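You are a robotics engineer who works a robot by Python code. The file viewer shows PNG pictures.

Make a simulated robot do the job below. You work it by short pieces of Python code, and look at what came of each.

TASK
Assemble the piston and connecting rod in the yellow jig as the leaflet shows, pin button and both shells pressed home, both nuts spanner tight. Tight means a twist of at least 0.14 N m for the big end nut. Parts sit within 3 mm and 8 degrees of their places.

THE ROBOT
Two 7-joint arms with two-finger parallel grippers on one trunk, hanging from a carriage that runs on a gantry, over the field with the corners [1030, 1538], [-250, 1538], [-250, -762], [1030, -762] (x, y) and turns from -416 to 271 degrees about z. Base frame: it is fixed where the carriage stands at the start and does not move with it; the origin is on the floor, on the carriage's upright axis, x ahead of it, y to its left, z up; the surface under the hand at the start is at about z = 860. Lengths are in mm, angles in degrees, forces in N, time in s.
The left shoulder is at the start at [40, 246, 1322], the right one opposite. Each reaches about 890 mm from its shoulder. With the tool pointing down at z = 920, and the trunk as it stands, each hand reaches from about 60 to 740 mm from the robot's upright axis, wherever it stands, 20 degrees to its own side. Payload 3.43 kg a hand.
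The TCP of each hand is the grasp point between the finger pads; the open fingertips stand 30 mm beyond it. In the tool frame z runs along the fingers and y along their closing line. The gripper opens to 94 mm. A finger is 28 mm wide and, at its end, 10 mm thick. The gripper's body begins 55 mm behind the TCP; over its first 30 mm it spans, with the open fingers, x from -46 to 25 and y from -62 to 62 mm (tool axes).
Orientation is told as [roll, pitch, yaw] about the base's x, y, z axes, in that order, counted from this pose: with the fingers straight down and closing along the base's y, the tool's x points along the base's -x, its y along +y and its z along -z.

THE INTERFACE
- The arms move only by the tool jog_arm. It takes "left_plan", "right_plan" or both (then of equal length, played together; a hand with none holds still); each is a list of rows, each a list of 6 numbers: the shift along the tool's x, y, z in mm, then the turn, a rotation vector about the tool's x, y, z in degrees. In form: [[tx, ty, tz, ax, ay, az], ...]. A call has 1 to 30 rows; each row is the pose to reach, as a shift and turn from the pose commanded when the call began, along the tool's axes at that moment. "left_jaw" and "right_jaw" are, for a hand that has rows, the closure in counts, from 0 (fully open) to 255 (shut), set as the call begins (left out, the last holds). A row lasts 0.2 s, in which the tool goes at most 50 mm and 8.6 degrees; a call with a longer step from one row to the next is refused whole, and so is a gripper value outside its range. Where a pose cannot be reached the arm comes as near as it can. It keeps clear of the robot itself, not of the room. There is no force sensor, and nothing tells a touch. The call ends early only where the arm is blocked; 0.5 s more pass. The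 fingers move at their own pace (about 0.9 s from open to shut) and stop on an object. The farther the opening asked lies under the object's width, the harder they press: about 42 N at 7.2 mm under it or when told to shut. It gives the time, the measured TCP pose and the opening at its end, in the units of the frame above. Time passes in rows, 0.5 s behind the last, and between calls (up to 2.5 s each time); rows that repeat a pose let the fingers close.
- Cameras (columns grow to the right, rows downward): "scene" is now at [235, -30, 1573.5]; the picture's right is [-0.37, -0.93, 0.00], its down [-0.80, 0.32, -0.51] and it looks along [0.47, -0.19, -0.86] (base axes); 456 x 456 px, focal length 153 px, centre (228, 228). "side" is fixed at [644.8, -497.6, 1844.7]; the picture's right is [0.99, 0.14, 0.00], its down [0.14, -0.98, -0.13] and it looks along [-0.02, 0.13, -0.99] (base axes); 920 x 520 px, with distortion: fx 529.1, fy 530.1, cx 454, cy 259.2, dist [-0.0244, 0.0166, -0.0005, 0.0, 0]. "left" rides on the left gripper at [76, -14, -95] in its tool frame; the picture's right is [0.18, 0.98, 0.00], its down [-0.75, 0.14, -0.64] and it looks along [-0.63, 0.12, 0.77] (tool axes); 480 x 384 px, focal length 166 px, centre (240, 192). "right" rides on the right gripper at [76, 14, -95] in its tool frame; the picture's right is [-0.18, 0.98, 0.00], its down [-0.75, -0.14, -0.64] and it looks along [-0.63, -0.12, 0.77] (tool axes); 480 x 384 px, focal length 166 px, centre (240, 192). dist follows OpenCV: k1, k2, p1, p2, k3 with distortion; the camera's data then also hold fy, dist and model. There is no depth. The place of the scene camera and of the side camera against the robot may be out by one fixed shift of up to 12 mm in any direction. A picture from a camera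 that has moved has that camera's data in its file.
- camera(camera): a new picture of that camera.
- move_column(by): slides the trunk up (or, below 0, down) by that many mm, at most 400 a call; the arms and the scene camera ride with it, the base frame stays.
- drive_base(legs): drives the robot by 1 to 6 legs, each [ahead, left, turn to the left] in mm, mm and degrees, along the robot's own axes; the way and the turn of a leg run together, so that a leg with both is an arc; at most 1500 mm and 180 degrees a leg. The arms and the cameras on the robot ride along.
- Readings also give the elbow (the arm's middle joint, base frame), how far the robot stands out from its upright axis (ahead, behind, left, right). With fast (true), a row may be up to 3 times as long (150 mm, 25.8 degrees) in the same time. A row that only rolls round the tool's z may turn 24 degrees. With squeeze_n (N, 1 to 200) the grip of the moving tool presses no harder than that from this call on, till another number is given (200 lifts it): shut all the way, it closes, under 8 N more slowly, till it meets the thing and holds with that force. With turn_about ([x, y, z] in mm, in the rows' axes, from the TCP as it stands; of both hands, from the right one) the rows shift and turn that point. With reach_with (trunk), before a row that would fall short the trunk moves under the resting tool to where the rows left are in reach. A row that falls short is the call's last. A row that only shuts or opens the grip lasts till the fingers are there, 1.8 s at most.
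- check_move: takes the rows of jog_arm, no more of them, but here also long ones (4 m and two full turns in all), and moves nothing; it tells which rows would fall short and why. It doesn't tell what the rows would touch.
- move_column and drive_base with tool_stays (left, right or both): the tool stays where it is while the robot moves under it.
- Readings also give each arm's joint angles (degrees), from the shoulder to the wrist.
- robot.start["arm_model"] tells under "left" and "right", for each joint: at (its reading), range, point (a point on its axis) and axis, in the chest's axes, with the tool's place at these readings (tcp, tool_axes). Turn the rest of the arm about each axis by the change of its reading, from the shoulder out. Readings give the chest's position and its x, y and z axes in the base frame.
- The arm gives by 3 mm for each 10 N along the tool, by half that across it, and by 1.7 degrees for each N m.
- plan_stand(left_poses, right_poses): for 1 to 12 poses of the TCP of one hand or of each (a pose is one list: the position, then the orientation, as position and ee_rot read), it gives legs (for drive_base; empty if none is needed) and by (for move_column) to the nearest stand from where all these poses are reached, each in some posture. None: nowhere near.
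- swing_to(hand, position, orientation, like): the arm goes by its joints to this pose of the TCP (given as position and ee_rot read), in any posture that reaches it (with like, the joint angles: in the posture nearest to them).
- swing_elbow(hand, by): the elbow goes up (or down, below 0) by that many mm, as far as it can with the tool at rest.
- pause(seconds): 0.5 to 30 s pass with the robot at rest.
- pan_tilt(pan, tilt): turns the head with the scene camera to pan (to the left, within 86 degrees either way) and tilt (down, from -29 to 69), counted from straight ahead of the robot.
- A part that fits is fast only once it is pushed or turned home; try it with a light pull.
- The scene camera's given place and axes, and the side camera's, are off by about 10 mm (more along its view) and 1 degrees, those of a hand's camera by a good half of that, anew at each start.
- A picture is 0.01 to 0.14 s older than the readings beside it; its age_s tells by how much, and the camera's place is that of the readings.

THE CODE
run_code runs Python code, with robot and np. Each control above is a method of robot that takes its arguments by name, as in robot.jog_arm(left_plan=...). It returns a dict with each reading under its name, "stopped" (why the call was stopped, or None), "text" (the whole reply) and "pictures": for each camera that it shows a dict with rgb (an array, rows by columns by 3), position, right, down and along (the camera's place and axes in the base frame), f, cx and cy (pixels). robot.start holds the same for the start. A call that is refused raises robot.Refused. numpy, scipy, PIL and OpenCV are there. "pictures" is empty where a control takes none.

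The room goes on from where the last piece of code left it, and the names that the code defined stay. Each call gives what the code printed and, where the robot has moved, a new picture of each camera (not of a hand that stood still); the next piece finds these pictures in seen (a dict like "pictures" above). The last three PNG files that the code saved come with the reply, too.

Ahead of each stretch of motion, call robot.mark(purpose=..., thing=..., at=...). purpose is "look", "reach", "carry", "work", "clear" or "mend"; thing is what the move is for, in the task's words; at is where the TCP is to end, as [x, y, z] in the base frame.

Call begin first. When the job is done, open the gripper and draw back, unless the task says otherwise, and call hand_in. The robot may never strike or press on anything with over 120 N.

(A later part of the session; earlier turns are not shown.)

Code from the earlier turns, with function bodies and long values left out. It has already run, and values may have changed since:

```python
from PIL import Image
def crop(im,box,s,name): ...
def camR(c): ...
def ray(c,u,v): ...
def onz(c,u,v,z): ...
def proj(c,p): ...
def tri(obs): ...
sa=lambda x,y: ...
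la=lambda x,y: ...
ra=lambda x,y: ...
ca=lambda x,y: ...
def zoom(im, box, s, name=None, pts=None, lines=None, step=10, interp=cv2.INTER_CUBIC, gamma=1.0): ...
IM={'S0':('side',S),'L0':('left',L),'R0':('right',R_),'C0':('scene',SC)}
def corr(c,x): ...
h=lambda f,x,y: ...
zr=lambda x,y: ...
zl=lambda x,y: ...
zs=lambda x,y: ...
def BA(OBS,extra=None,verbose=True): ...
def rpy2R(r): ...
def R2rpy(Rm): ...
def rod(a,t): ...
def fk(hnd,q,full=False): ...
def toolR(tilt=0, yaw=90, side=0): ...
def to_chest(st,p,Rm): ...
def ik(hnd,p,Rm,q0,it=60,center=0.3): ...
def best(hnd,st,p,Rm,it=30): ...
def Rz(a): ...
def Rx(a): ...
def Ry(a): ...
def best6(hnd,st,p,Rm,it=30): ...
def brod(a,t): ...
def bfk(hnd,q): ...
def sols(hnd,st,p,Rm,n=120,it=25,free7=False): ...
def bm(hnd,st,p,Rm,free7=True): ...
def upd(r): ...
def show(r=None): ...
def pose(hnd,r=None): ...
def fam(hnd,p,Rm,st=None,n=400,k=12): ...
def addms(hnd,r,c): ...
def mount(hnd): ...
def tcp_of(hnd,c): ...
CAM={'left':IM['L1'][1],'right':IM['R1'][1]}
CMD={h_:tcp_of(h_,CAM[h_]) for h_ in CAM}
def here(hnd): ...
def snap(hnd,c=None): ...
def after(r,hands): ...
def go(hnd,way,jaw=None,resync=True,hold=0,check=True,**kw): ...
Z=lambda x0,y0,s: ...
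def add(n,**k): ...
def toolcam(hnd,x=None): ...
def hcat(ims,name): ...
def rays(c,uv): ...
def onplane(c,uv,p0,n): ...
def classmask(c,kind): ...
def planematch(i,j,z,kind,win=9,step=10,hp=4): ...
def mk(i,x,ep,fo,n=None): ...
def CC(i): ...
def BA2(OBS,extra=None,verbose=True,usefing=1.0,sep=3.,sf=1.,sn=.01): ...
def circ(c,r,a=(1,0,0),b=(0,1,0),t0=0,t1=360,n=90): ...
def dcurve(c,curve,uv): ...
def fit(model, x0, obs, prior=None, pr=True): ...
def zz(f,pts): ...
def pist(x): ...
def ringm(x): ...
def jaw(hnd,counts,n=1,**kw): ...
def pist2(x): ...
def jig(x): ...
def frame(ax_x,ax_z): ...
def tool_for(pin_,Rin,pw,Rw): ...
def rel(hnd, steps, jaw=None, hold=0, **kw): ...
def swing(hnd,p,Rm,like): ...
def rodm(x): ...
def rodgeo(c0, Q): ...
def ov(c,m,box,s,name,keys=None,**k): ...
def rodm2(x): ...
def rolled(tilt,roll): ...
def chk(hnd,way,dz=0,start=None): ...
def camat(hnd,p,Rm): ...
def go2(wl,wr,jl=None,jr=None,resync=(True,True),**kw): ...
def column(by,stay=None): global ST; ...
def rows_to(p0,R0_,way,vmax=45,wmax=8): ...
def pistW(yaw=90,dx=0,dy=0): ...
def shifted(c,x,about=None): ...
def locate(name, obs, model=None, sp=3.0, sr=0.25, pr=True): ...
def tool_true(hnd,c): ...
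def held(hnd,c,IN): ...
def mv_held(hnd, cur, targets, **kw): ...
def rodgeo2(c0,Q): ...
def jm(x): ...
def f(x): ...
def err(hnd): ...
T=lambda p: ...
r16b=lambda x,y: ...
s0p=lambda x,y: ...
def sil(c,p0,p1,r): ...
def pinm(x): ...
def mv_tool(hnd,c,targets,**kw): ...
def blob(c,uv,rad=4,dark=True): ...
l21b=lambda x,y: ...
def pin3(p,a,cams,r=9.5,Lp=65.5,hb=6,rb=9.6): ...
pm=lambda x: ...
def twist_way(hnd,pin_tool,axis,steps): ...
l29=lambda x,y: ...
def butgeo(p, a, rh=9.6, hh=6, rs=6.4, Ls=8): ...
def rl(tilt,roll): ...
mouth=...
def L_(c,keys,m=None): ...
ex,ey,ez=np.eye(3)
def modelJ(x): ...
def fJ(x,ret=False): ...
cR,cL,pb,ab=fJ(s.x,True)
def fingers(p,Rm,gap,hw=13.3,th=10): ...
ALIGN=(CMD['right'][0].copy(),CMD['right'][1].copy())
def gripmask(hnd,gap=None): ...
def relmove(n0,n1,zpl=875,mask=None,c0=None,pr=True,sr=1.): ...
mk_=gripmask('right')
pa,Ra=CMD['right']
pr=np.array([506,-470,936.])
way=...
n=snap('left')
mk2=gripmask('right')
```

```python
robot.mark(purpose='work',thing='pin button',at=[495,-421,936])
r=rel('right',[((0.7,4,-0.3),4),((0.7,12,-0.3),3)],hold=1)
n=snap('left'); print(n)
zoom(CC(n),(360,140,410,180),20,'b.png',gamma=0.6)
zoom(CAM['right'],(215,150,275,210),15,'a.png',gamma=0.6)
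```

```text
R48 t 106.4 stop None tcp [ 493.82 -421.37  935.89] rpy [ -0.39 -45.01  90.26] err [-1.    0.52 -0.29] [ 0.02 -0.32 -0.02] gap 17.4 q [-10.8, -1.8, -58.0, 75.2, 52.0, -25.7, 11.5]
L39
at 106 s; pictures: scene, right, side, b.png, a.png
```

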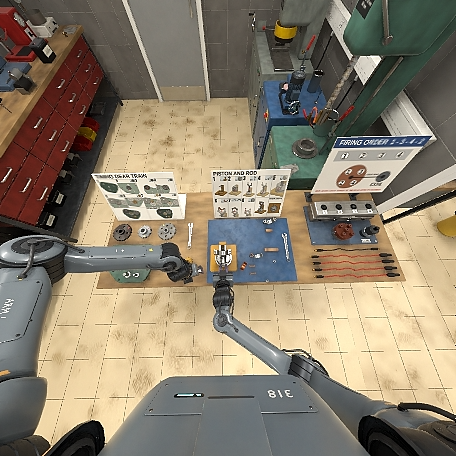

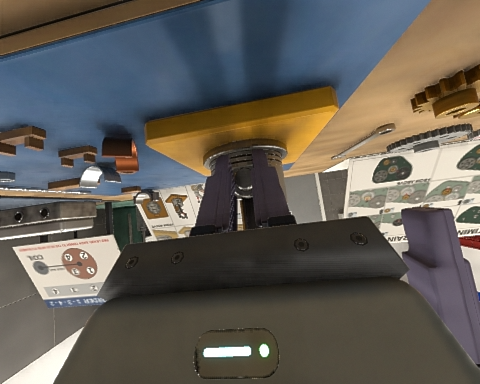

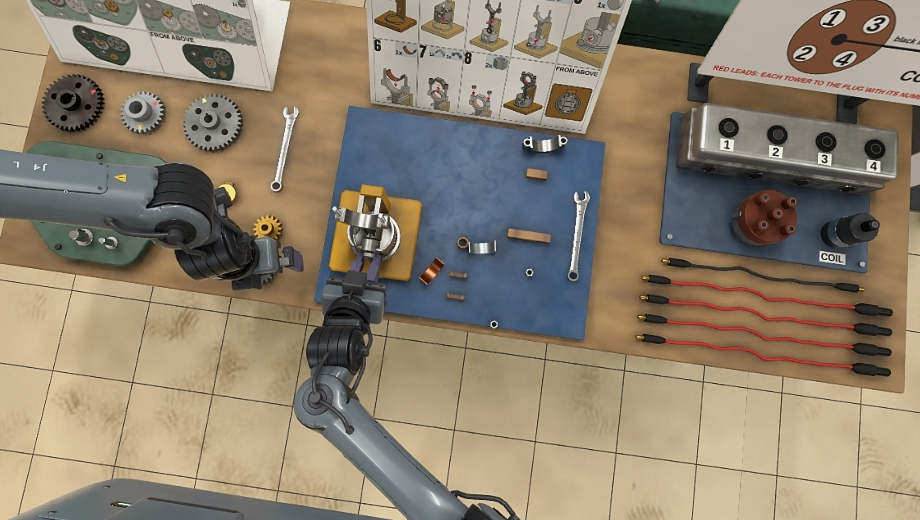

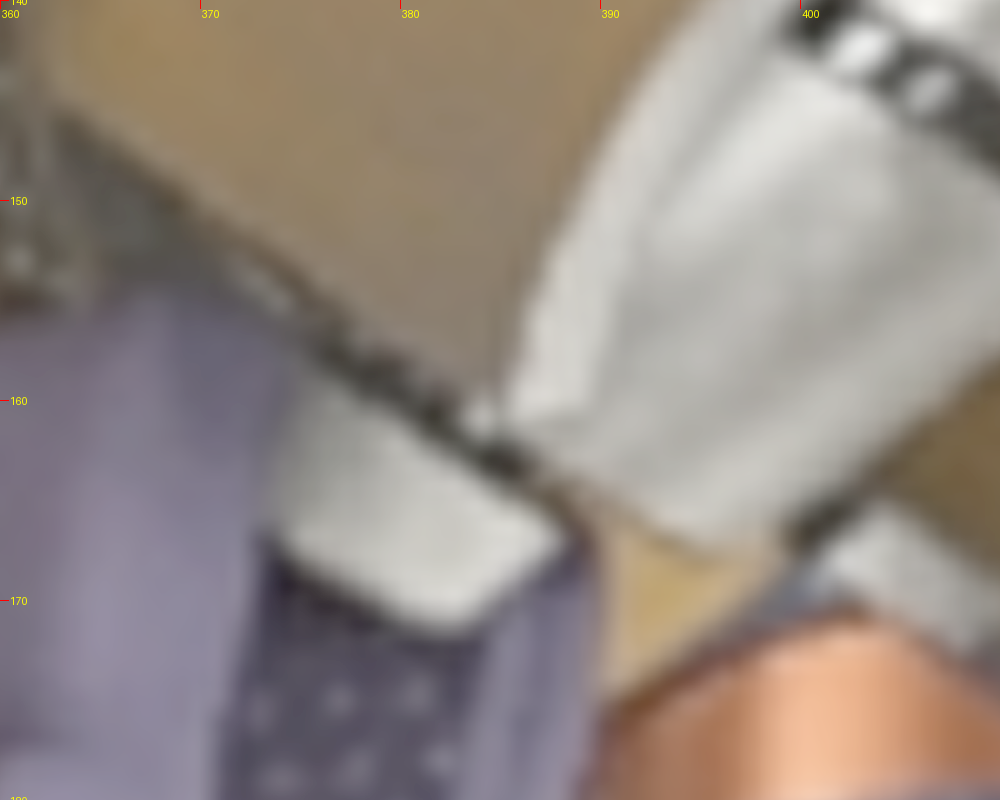

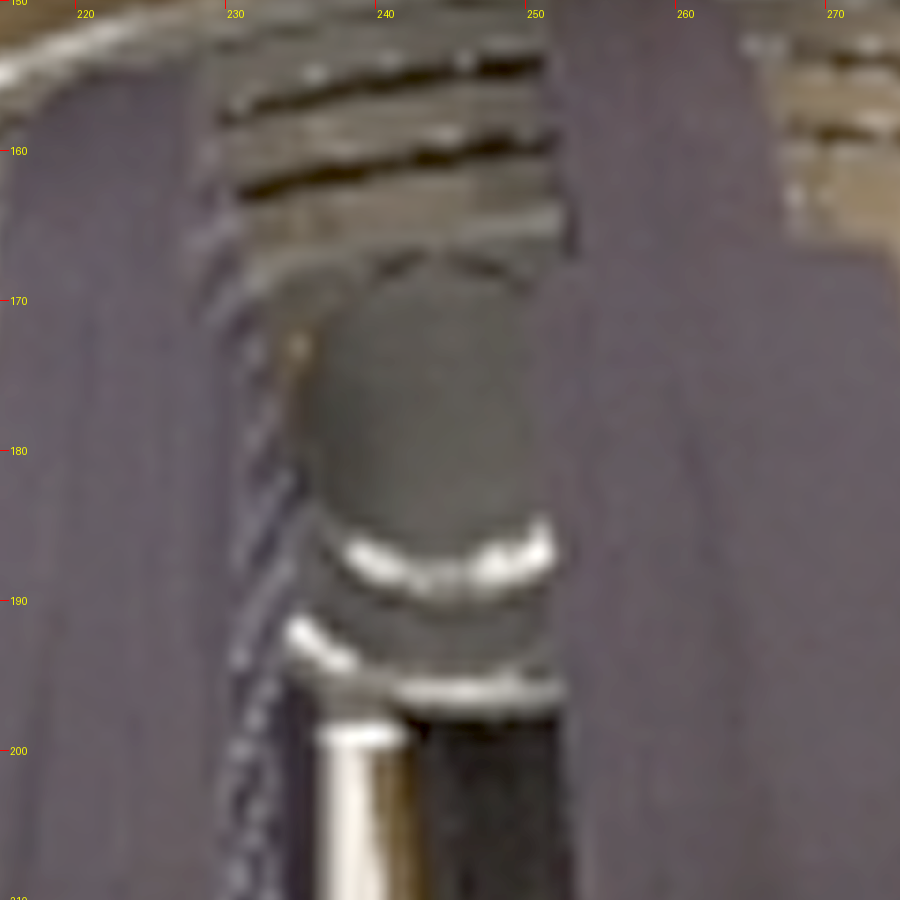

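```python
r=rel('right',[((0,7,0),2.5)],hold=1)
n=snap('left'); print(n)
zoom(CC(n),(360,140,410,180),20,'b.png',gamma=0.6)
zoom(CC(n),(380,70,480,190),8,'a.png',gamma=0.7)
```

```text
R49 t 107.3 stop None tcp [ 493.53 -420.35  935.28] rpy [ -0.45 -44.8   90.13] err [-1.28 -5.47 -0.9 ] [-0.19 -0.36 -0.19] gap 17.4 q [-10.4, -2.1, -57.6, 74.9, 51.9, -26.1, 11.4]
L40
at 107 s; pictures: scene, side, b.png, a.png
```

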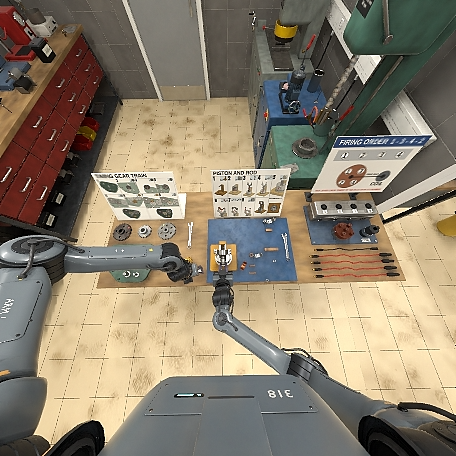

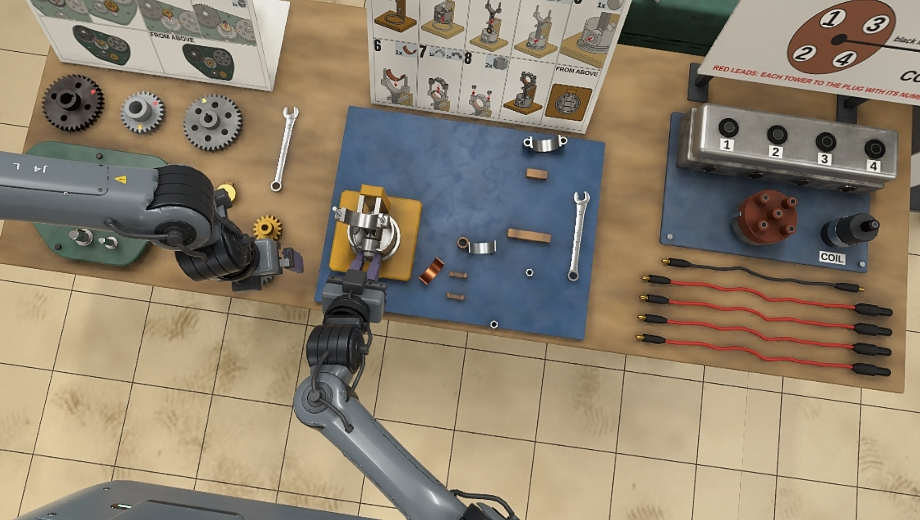

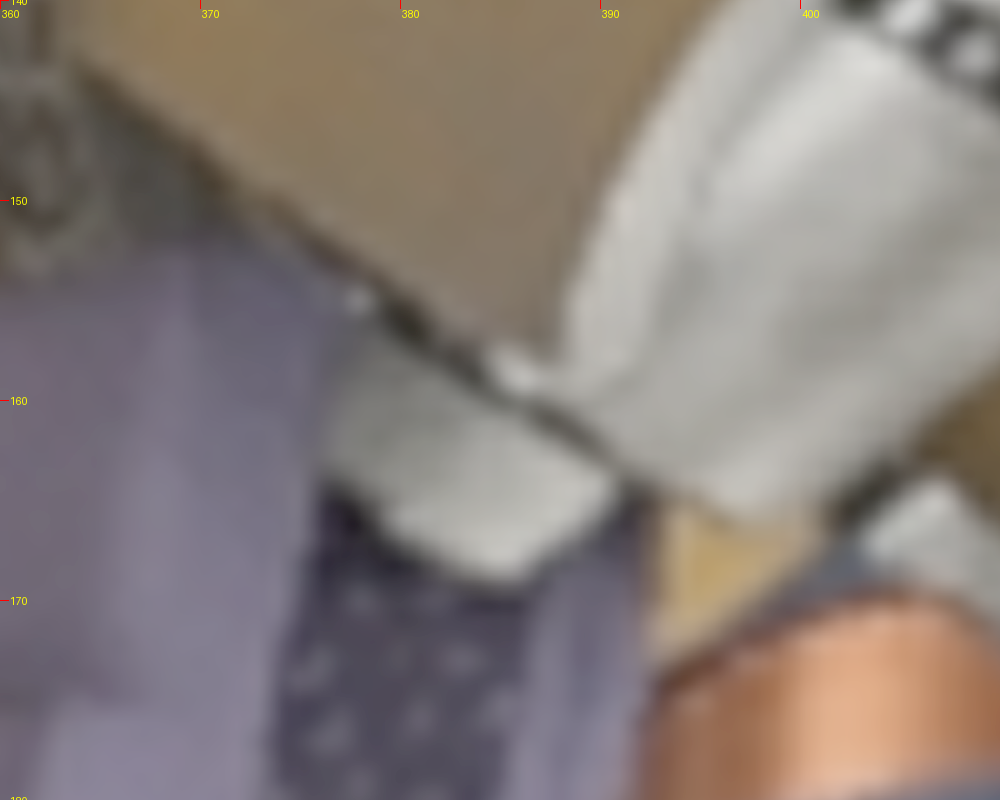

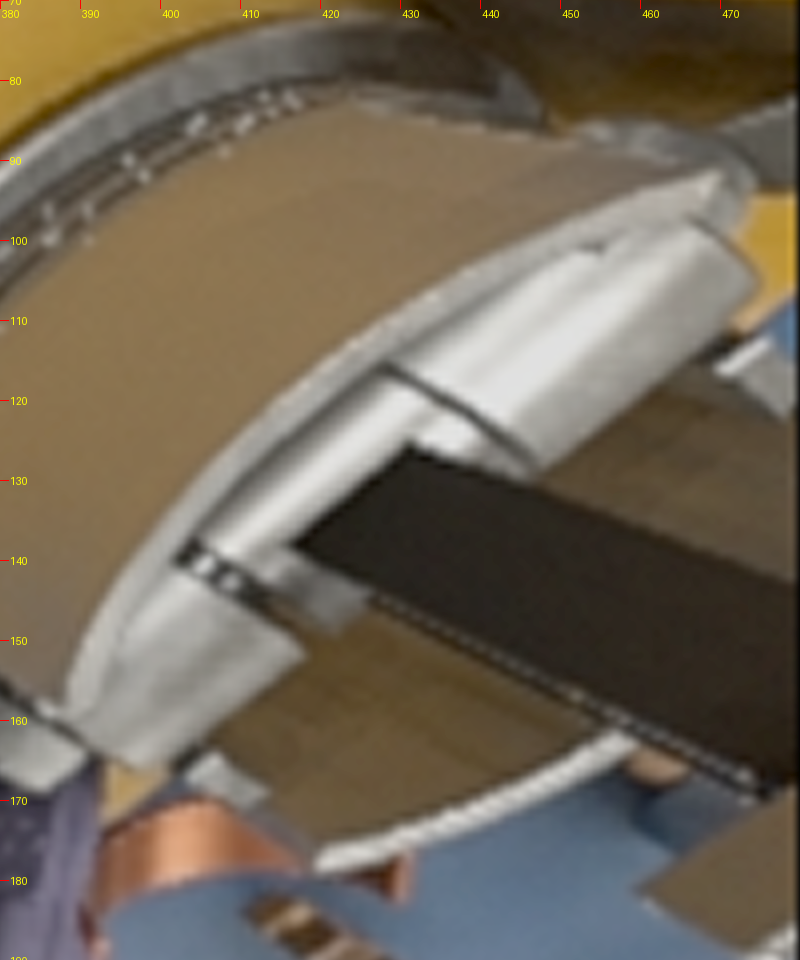

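```python
r=rel('right',[((0,-10,0),3.5)],hold=1)
n=snap('left'); print(n)
zoom(CC(n),(360,140,410,180),20,'b.png',gamma=0.6)
zoom(CC(n),(380,70,480,190),8,'a.png',gamma=0.7)
```

```text
R50 t 108.3 stop None tcp [ 493.01 -423.12  935.63] rpy [ -0.41 -44.96  90.17] err [-1.81  1.77 -0.56] [-0.03 -0.33 -0.12] gap 17.4 q [-11.1, -1.7, -57.9, 75.4, 52.1, -25.5, 11.3]
L41
at 108 s; pictures: scene, right, side, b.png, a.png
```

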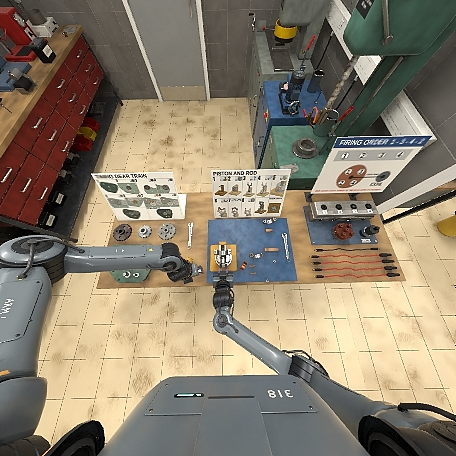

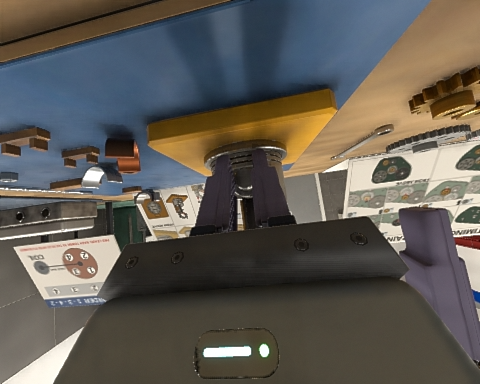

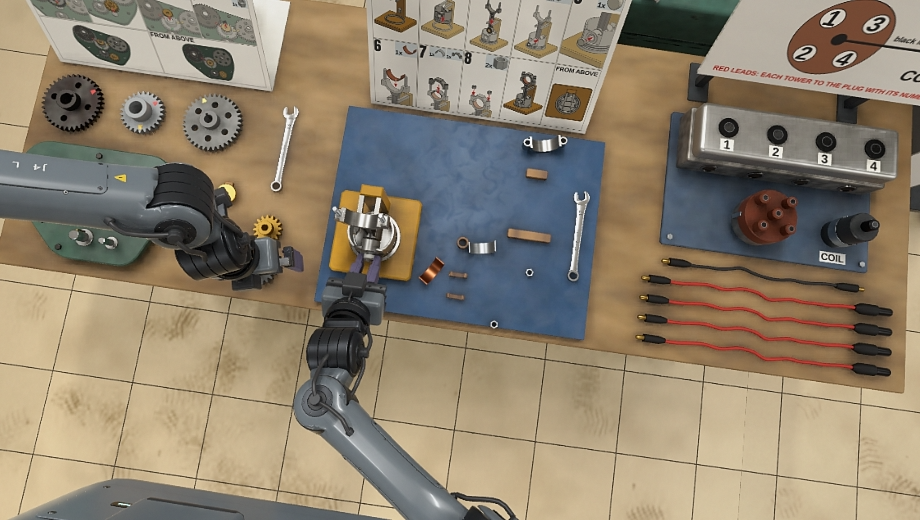

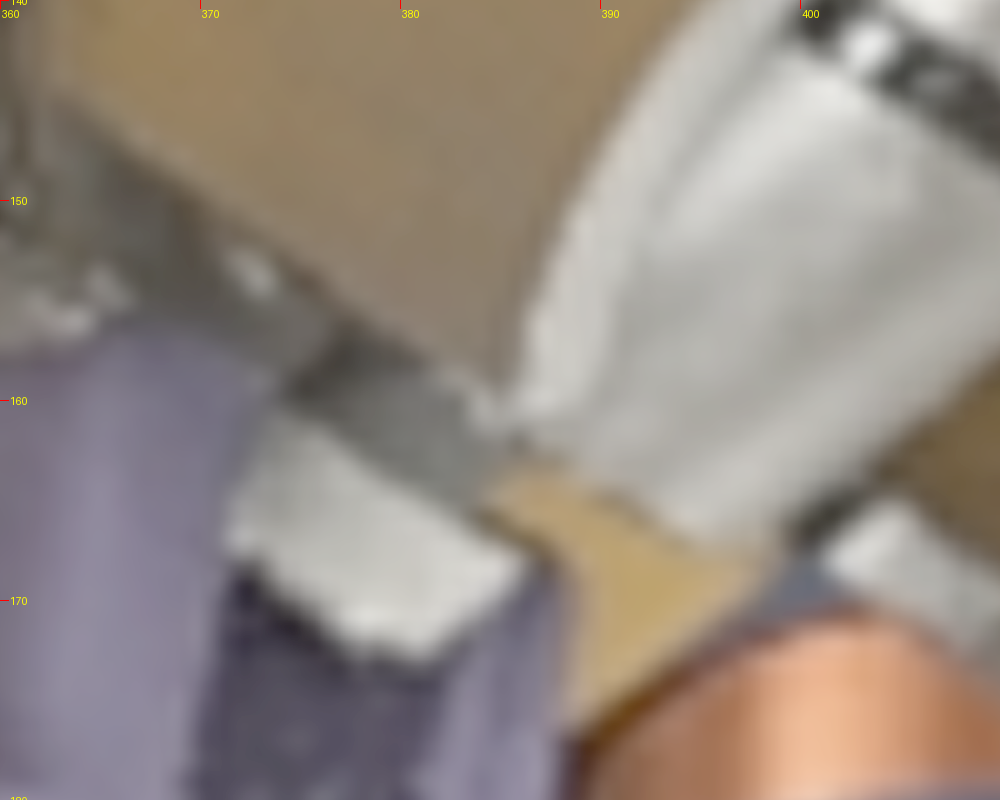

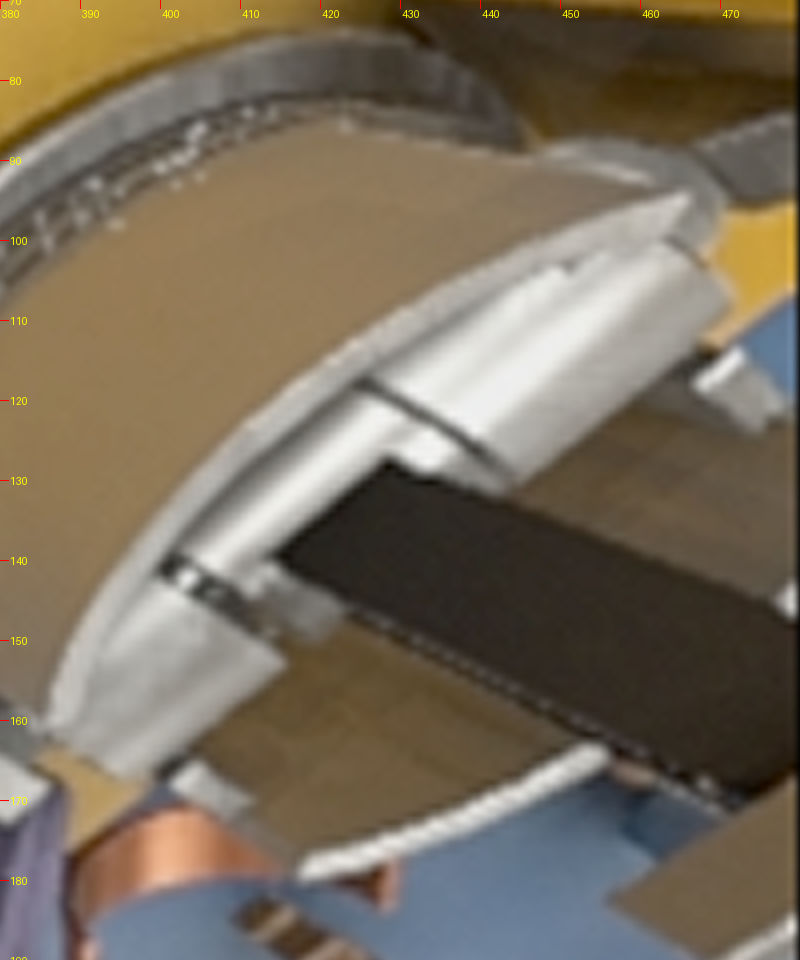

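```python
r=rel('right',[((0,6,0),3)],hold=0)
r=rel('right',[((0,0,0),3),((0,0,0),3),((0,0,0),3),((0,-13,0),7)],jaw=190)
n=snap('left'); print(n)
zoom(CC(n),(350,140,410,190),16,'b.png',gamma=0.6)
zoom(CAM['right'],(215,150,275,210),15,'a.png',gamma=0.6)
```

```text
R51 t 108.9 stop None tcp [ 495.03 -420.91  936.1 ] rpy [ -0.33 -44.96  90.19] err [ 0.21 -2.02 -0.09] [-0.03 -0.28 -0.05] gap 17.4 q [-10.7, -1.8, -57.6, 75.3, 51.7, -25.8, 11.3]
R52 t 110.7 stop None tcp [ 494.8  -431.27  938.67] rpy [ -0.37 -45.    90.28] err [-0.01  0.62  2.49] [ 0.01 -0.3   0.01] gap 23.5 q [-12.1, -1.4, -58.2, 76.4, 52.7, -25.2, 10.8]
L42
at 111 s; pictures: scene, right, side, b.png, a.png
```

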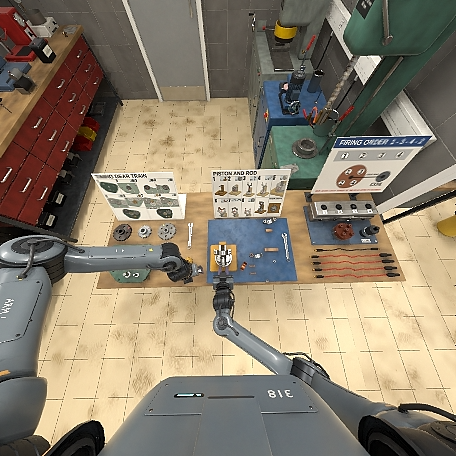

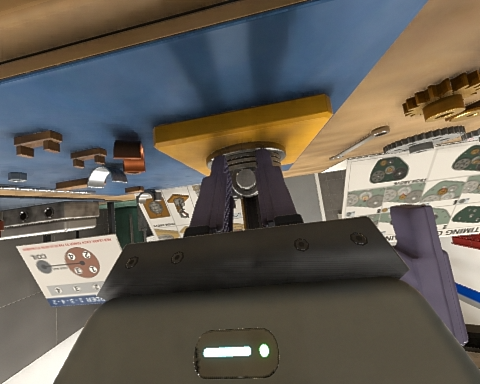

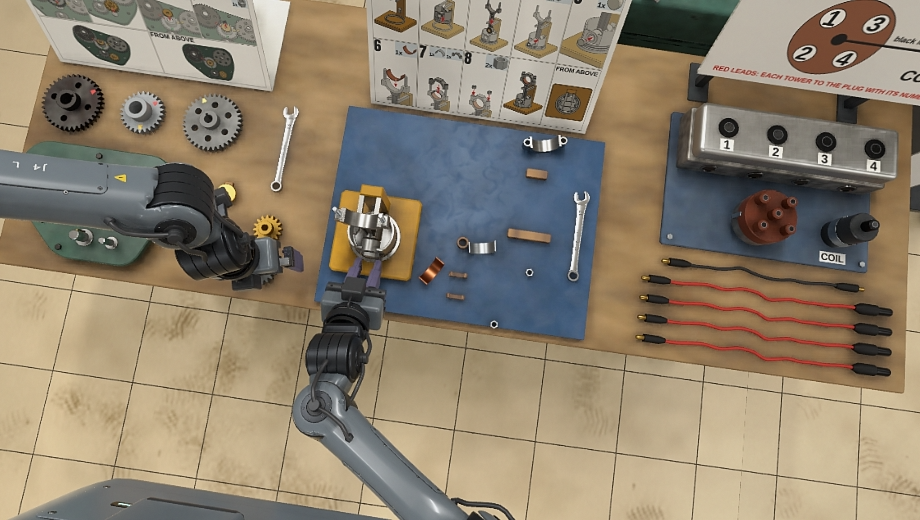

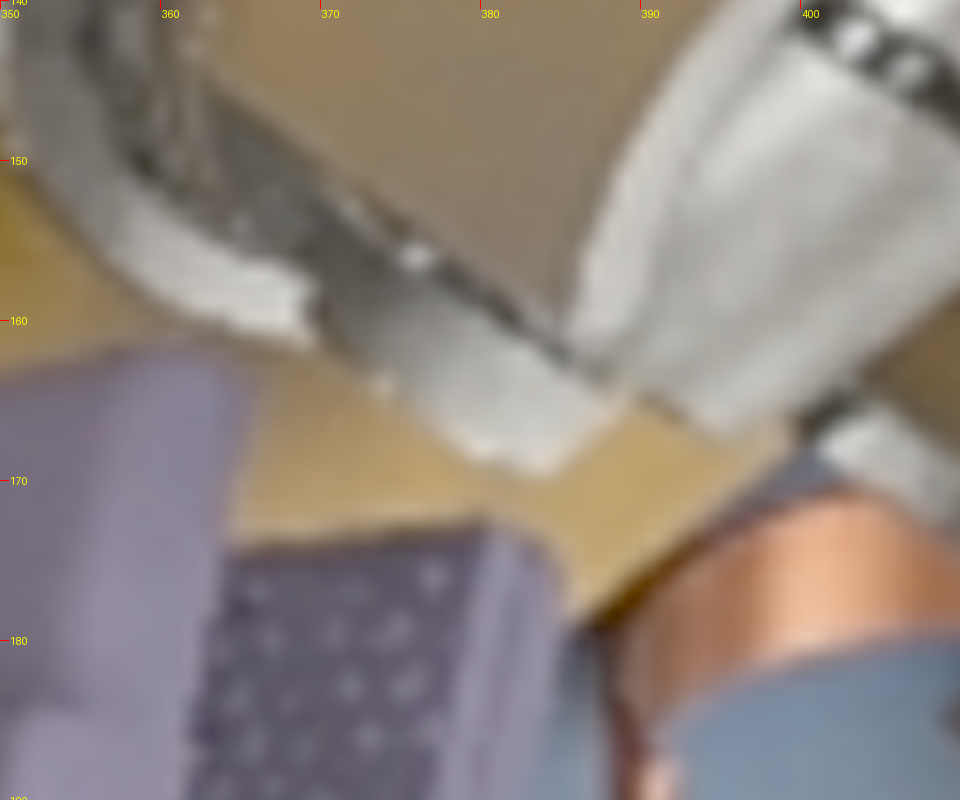

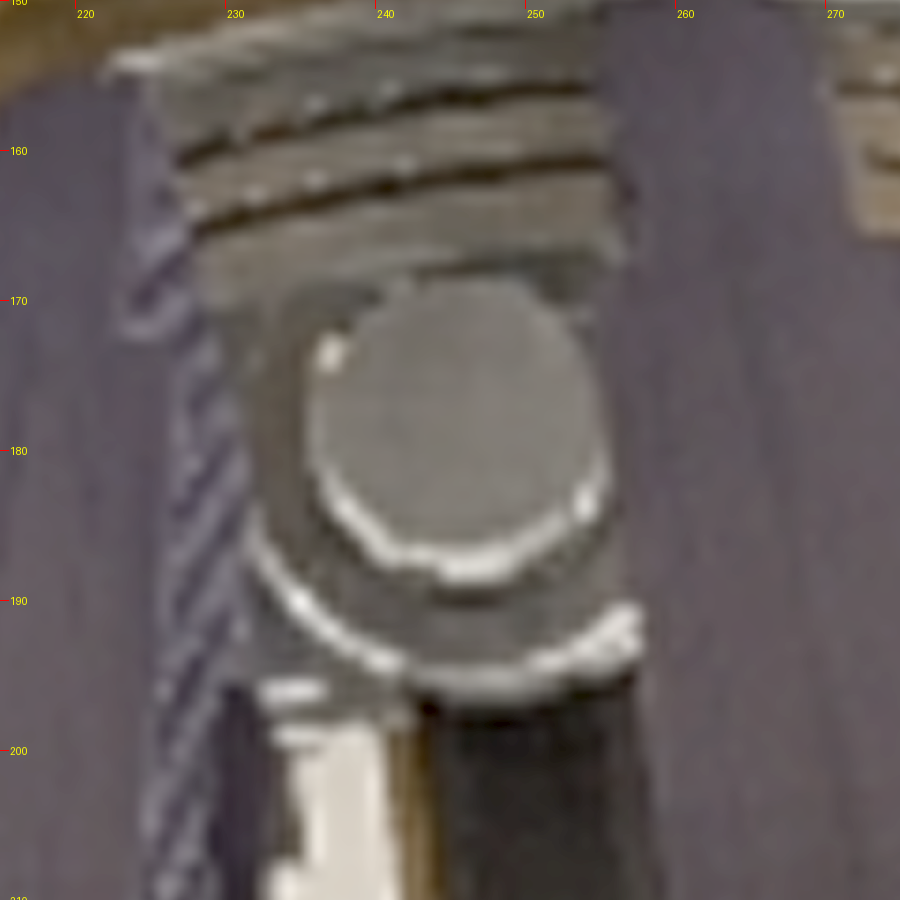

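```python
robot.mark(purpose='work',thing='pin button',at=[495,-426,936])
r=rel('right',[((0,0,0),3),((0,0,0),3),((0,0,0),3),((0,4,-0.7),4),((0,14.5,-0.7),2.7)],jaw=255,hold=2)
n=snap('left'); print(n)
zoom(CC(n),(350,140,410,190),16,'b.png',gamma=0.6)
zoom(CC(n),(380,70,480,190),8,'a.png',gamma=0.7)
```

```text
R53 t 113.5 stop None tcp [ 493.93 -426.61  934.57] rpy [ -0.48 -44.33  90.5 ] err [-0.88 -9.23 -0.92] [-0.66 -0.39  0.16] gap 0.1 q [-11.2, -2.0, -57.5, 75.4, 51.7, -26.0, 10.9]
L43
at 114 s; pictures: scene, right, side, b.png, a.png
```

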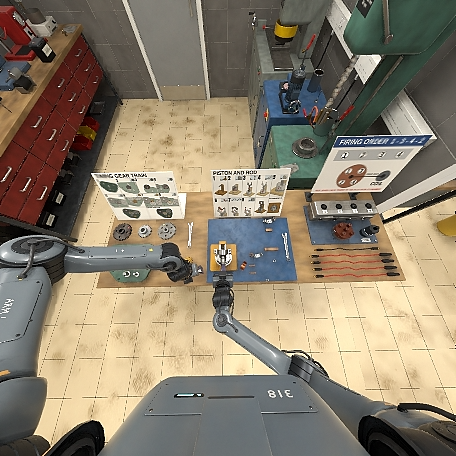

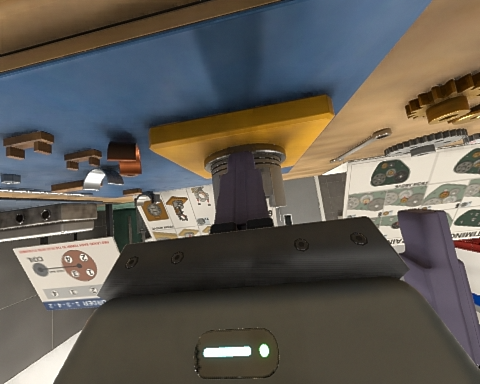

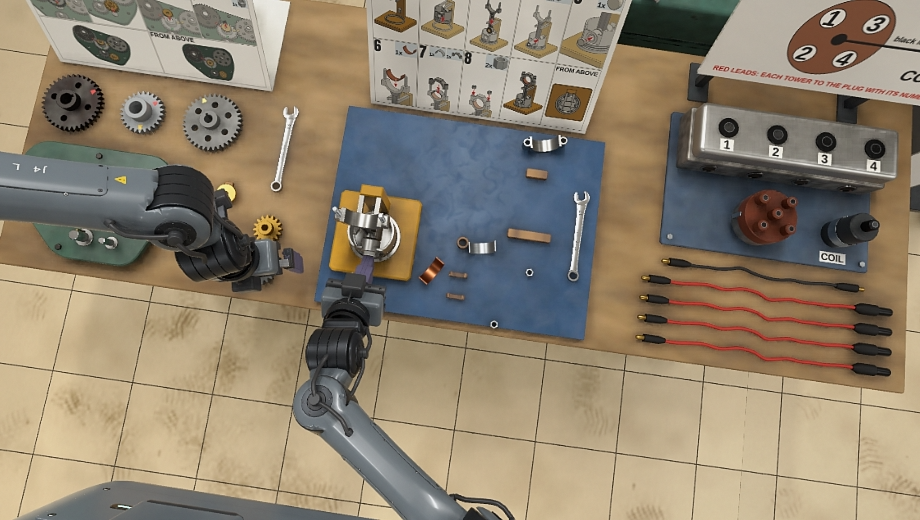

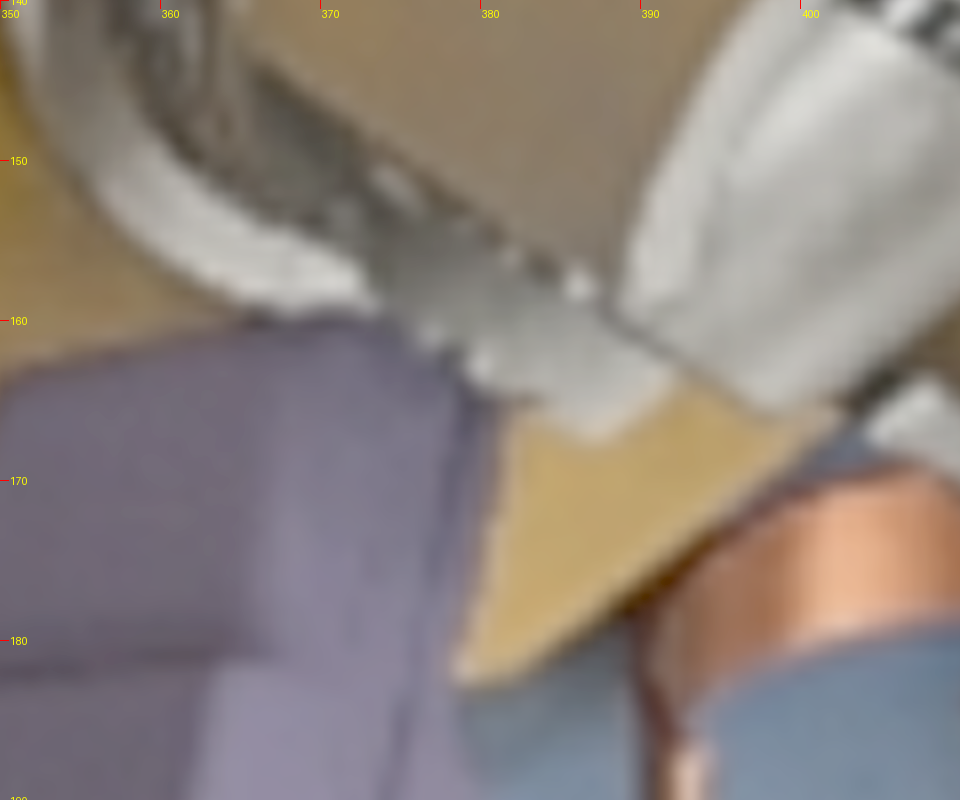

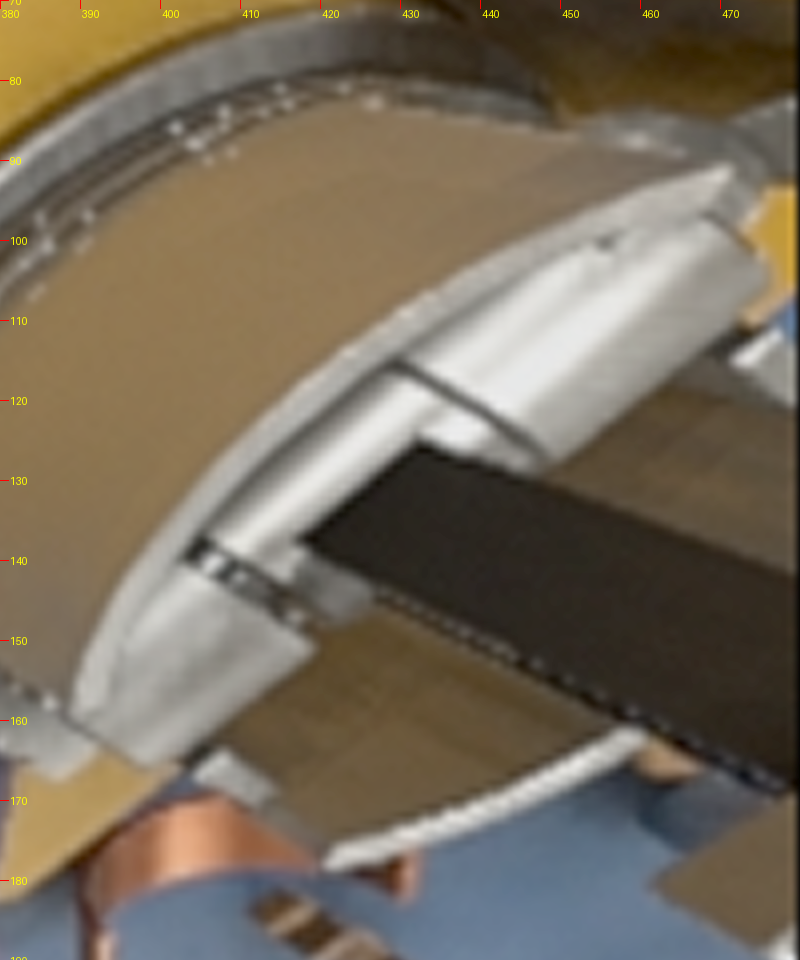

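```python
r=rel('right',[((0,-11.5,0.7),6)])
r=rel('right',[((0,0,0),3),((0,0,0),3),((0,0,0),3),((0,8.3,0),4.5)],jaw=186)
r=rel('right',[((0,0,0),3)]*4+[((0,-4.5,0),2.3)],jaw=255,hold=1)
n=snap('left'); print(n)
zoom(CC(n),(350,140,410,190),16,'b.png',gamma=0.6)
zoom(CC(n),(380,70,480,190),8,'a.png',gamma=0.7)
```

```text
R54 t 114.4 stop None tcp [ 495.93 -428.2   935.81] rpy [ -0.45 -45.01  90.24] err [ 1.12  0.69 -0.38] [ 0.02 -0.36 -0.09] gap 0.1 q [-11.2, -1.3, -58.8, 75.9, 52.8, -25.9, 11.6]
R55 t 116.2 stop None tcp [ 496.67 -419.86  936.86] rpy [ -0.38 -45.06  90.26] err [1.86 0.72 0.68] [ 0.06 -0.31 -0.02] gap 25.0 q [-10.5, -1.4, -58.1, 75.5, 52.0, -26.1, 11.7]
R56 t 118.2 stop None tcp [ 496.63 -422.5   935.32] rpy [ -0.3  -45.08  90.15] err [ 1.82  2.59 -0.87] [ 0.09 -0.26 -0.07] gap 17.4 q [-10.8, -1.5, -58.3, 75.4, 52.3, -25.8, 11.7]
L44
at 118 s; pictures: scene, right, left, side, b.png, a.png
```

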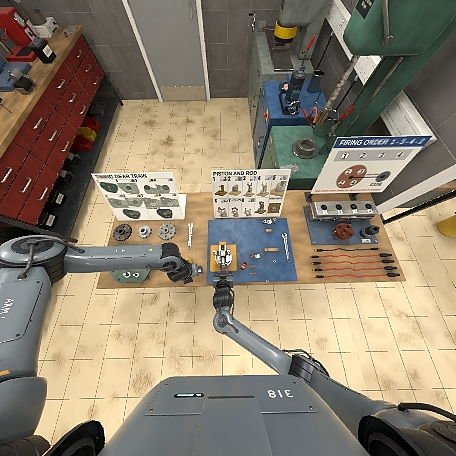

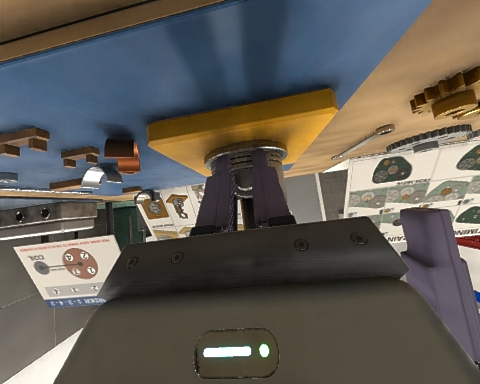

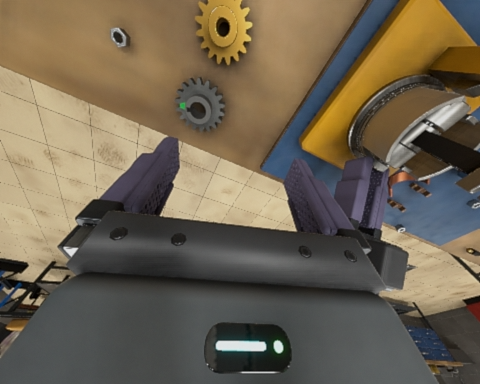

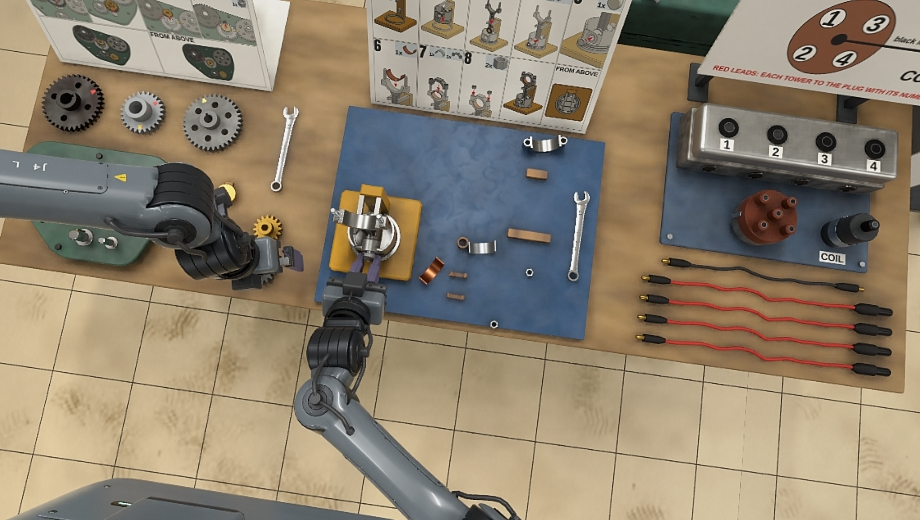

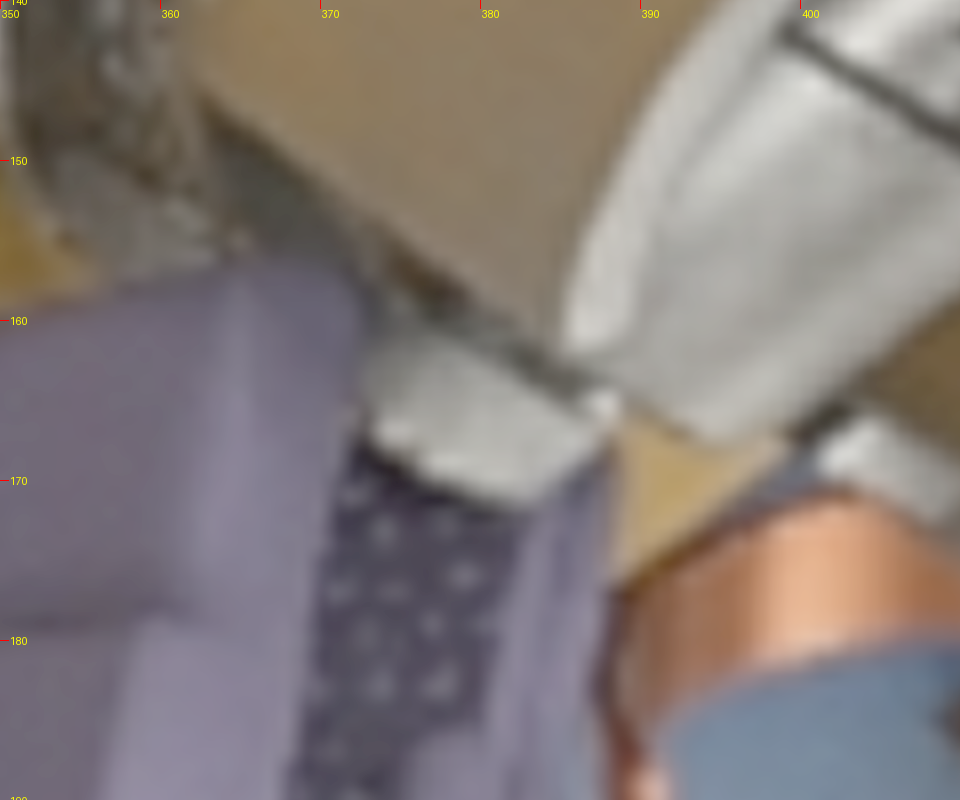

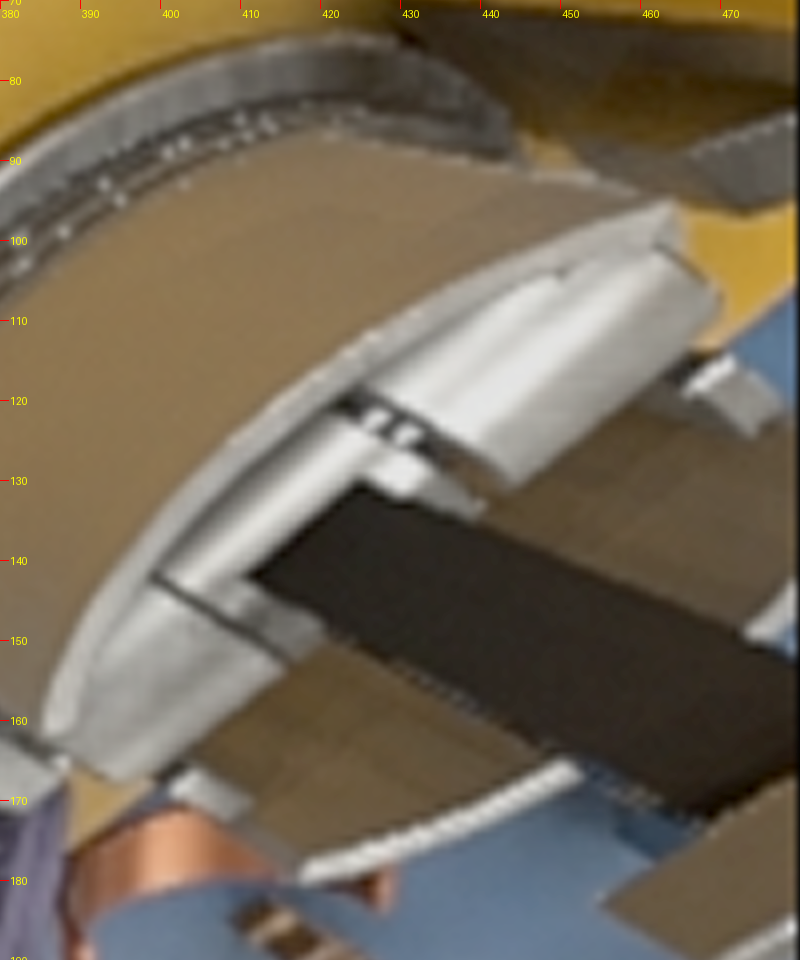

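```python
r=rel('right',[((0,4.8,0),2.4)],hold=1)
n=snap('left'); print(n)
zoom(CC(n),(350,70,480,190),7,'a.png',gamma=0.7)
```

```text
R57 t 119.0 stop None tcp [ 496.1  -420.13  935.11] rpy [ -0.37 -45.02  90.21] err [ 1.29  0.16 -1.08] [ 0.03 -0.31 -0.06] gap 17.4 q [-10.6, -1.6, -58.1, 75.3, 52.0, -26.0, 11.7]
L45
at 119 s; pictures: scene, side, a.png
```

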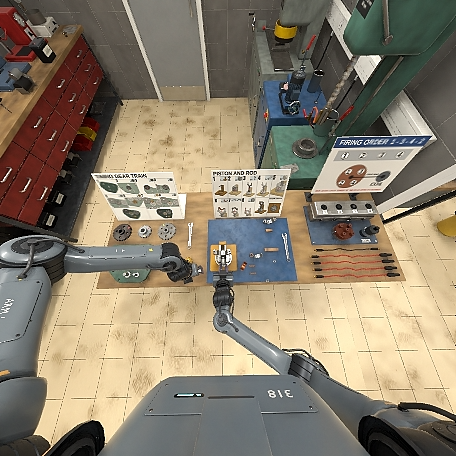

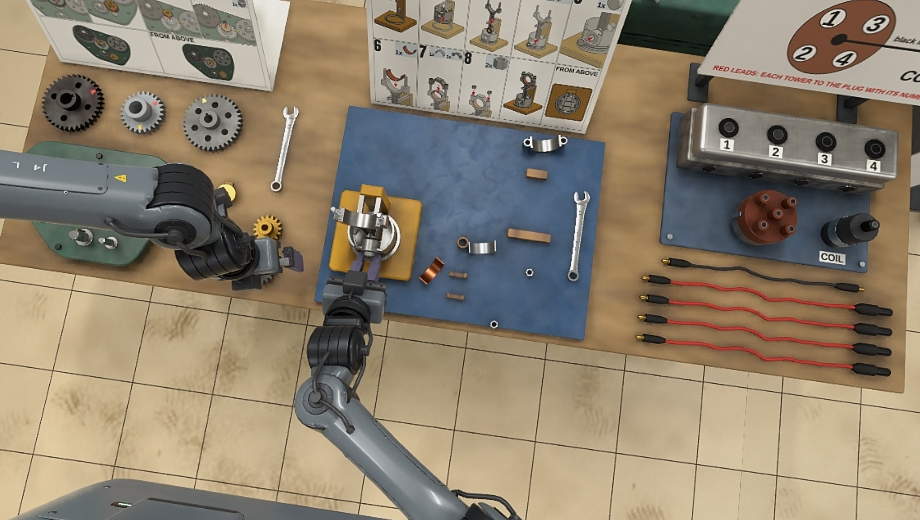

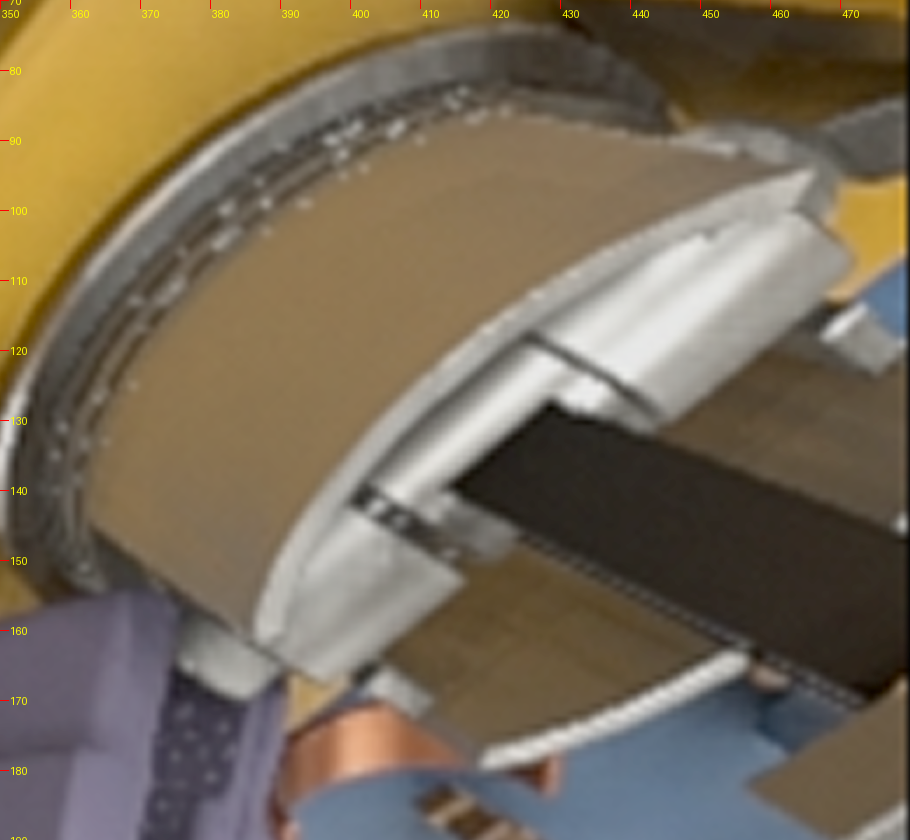

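```python
c46r=CC('R46'); c35=CC('R35'); c36=CC('R36')
zoom(c46r,(305,35,395,135),10,'a.png',gamma=0.8)
for k in ['R35','R36','R46','R47','R32','R20','R21','R22']:
    print(k,proj(CC(k),np.array([[608,-405,885.]])))
Image.fromarray(IM['R35'][1]['rgb']).resize((960,768),Image.BICUBIC).save('b.png')
sd=robot.camera(camera='side')['pictures']['side']
zoom(sd,(370,0,630,130),5,'c.png',step=50)
```

```text
R35 [[229.18 262.01]]
R36 [[231.52 292.44]]
R46 [[349.14  92.78]]
R47 [[123.9  155.98]]
R32 [[138.37 161.57]]
R20 [[290.7 174.3]]
R21 [[288.93 172.72]]
R22 [[288.87 172.66]]
at 119 s; pictures: a.png, b.png, c.png
```

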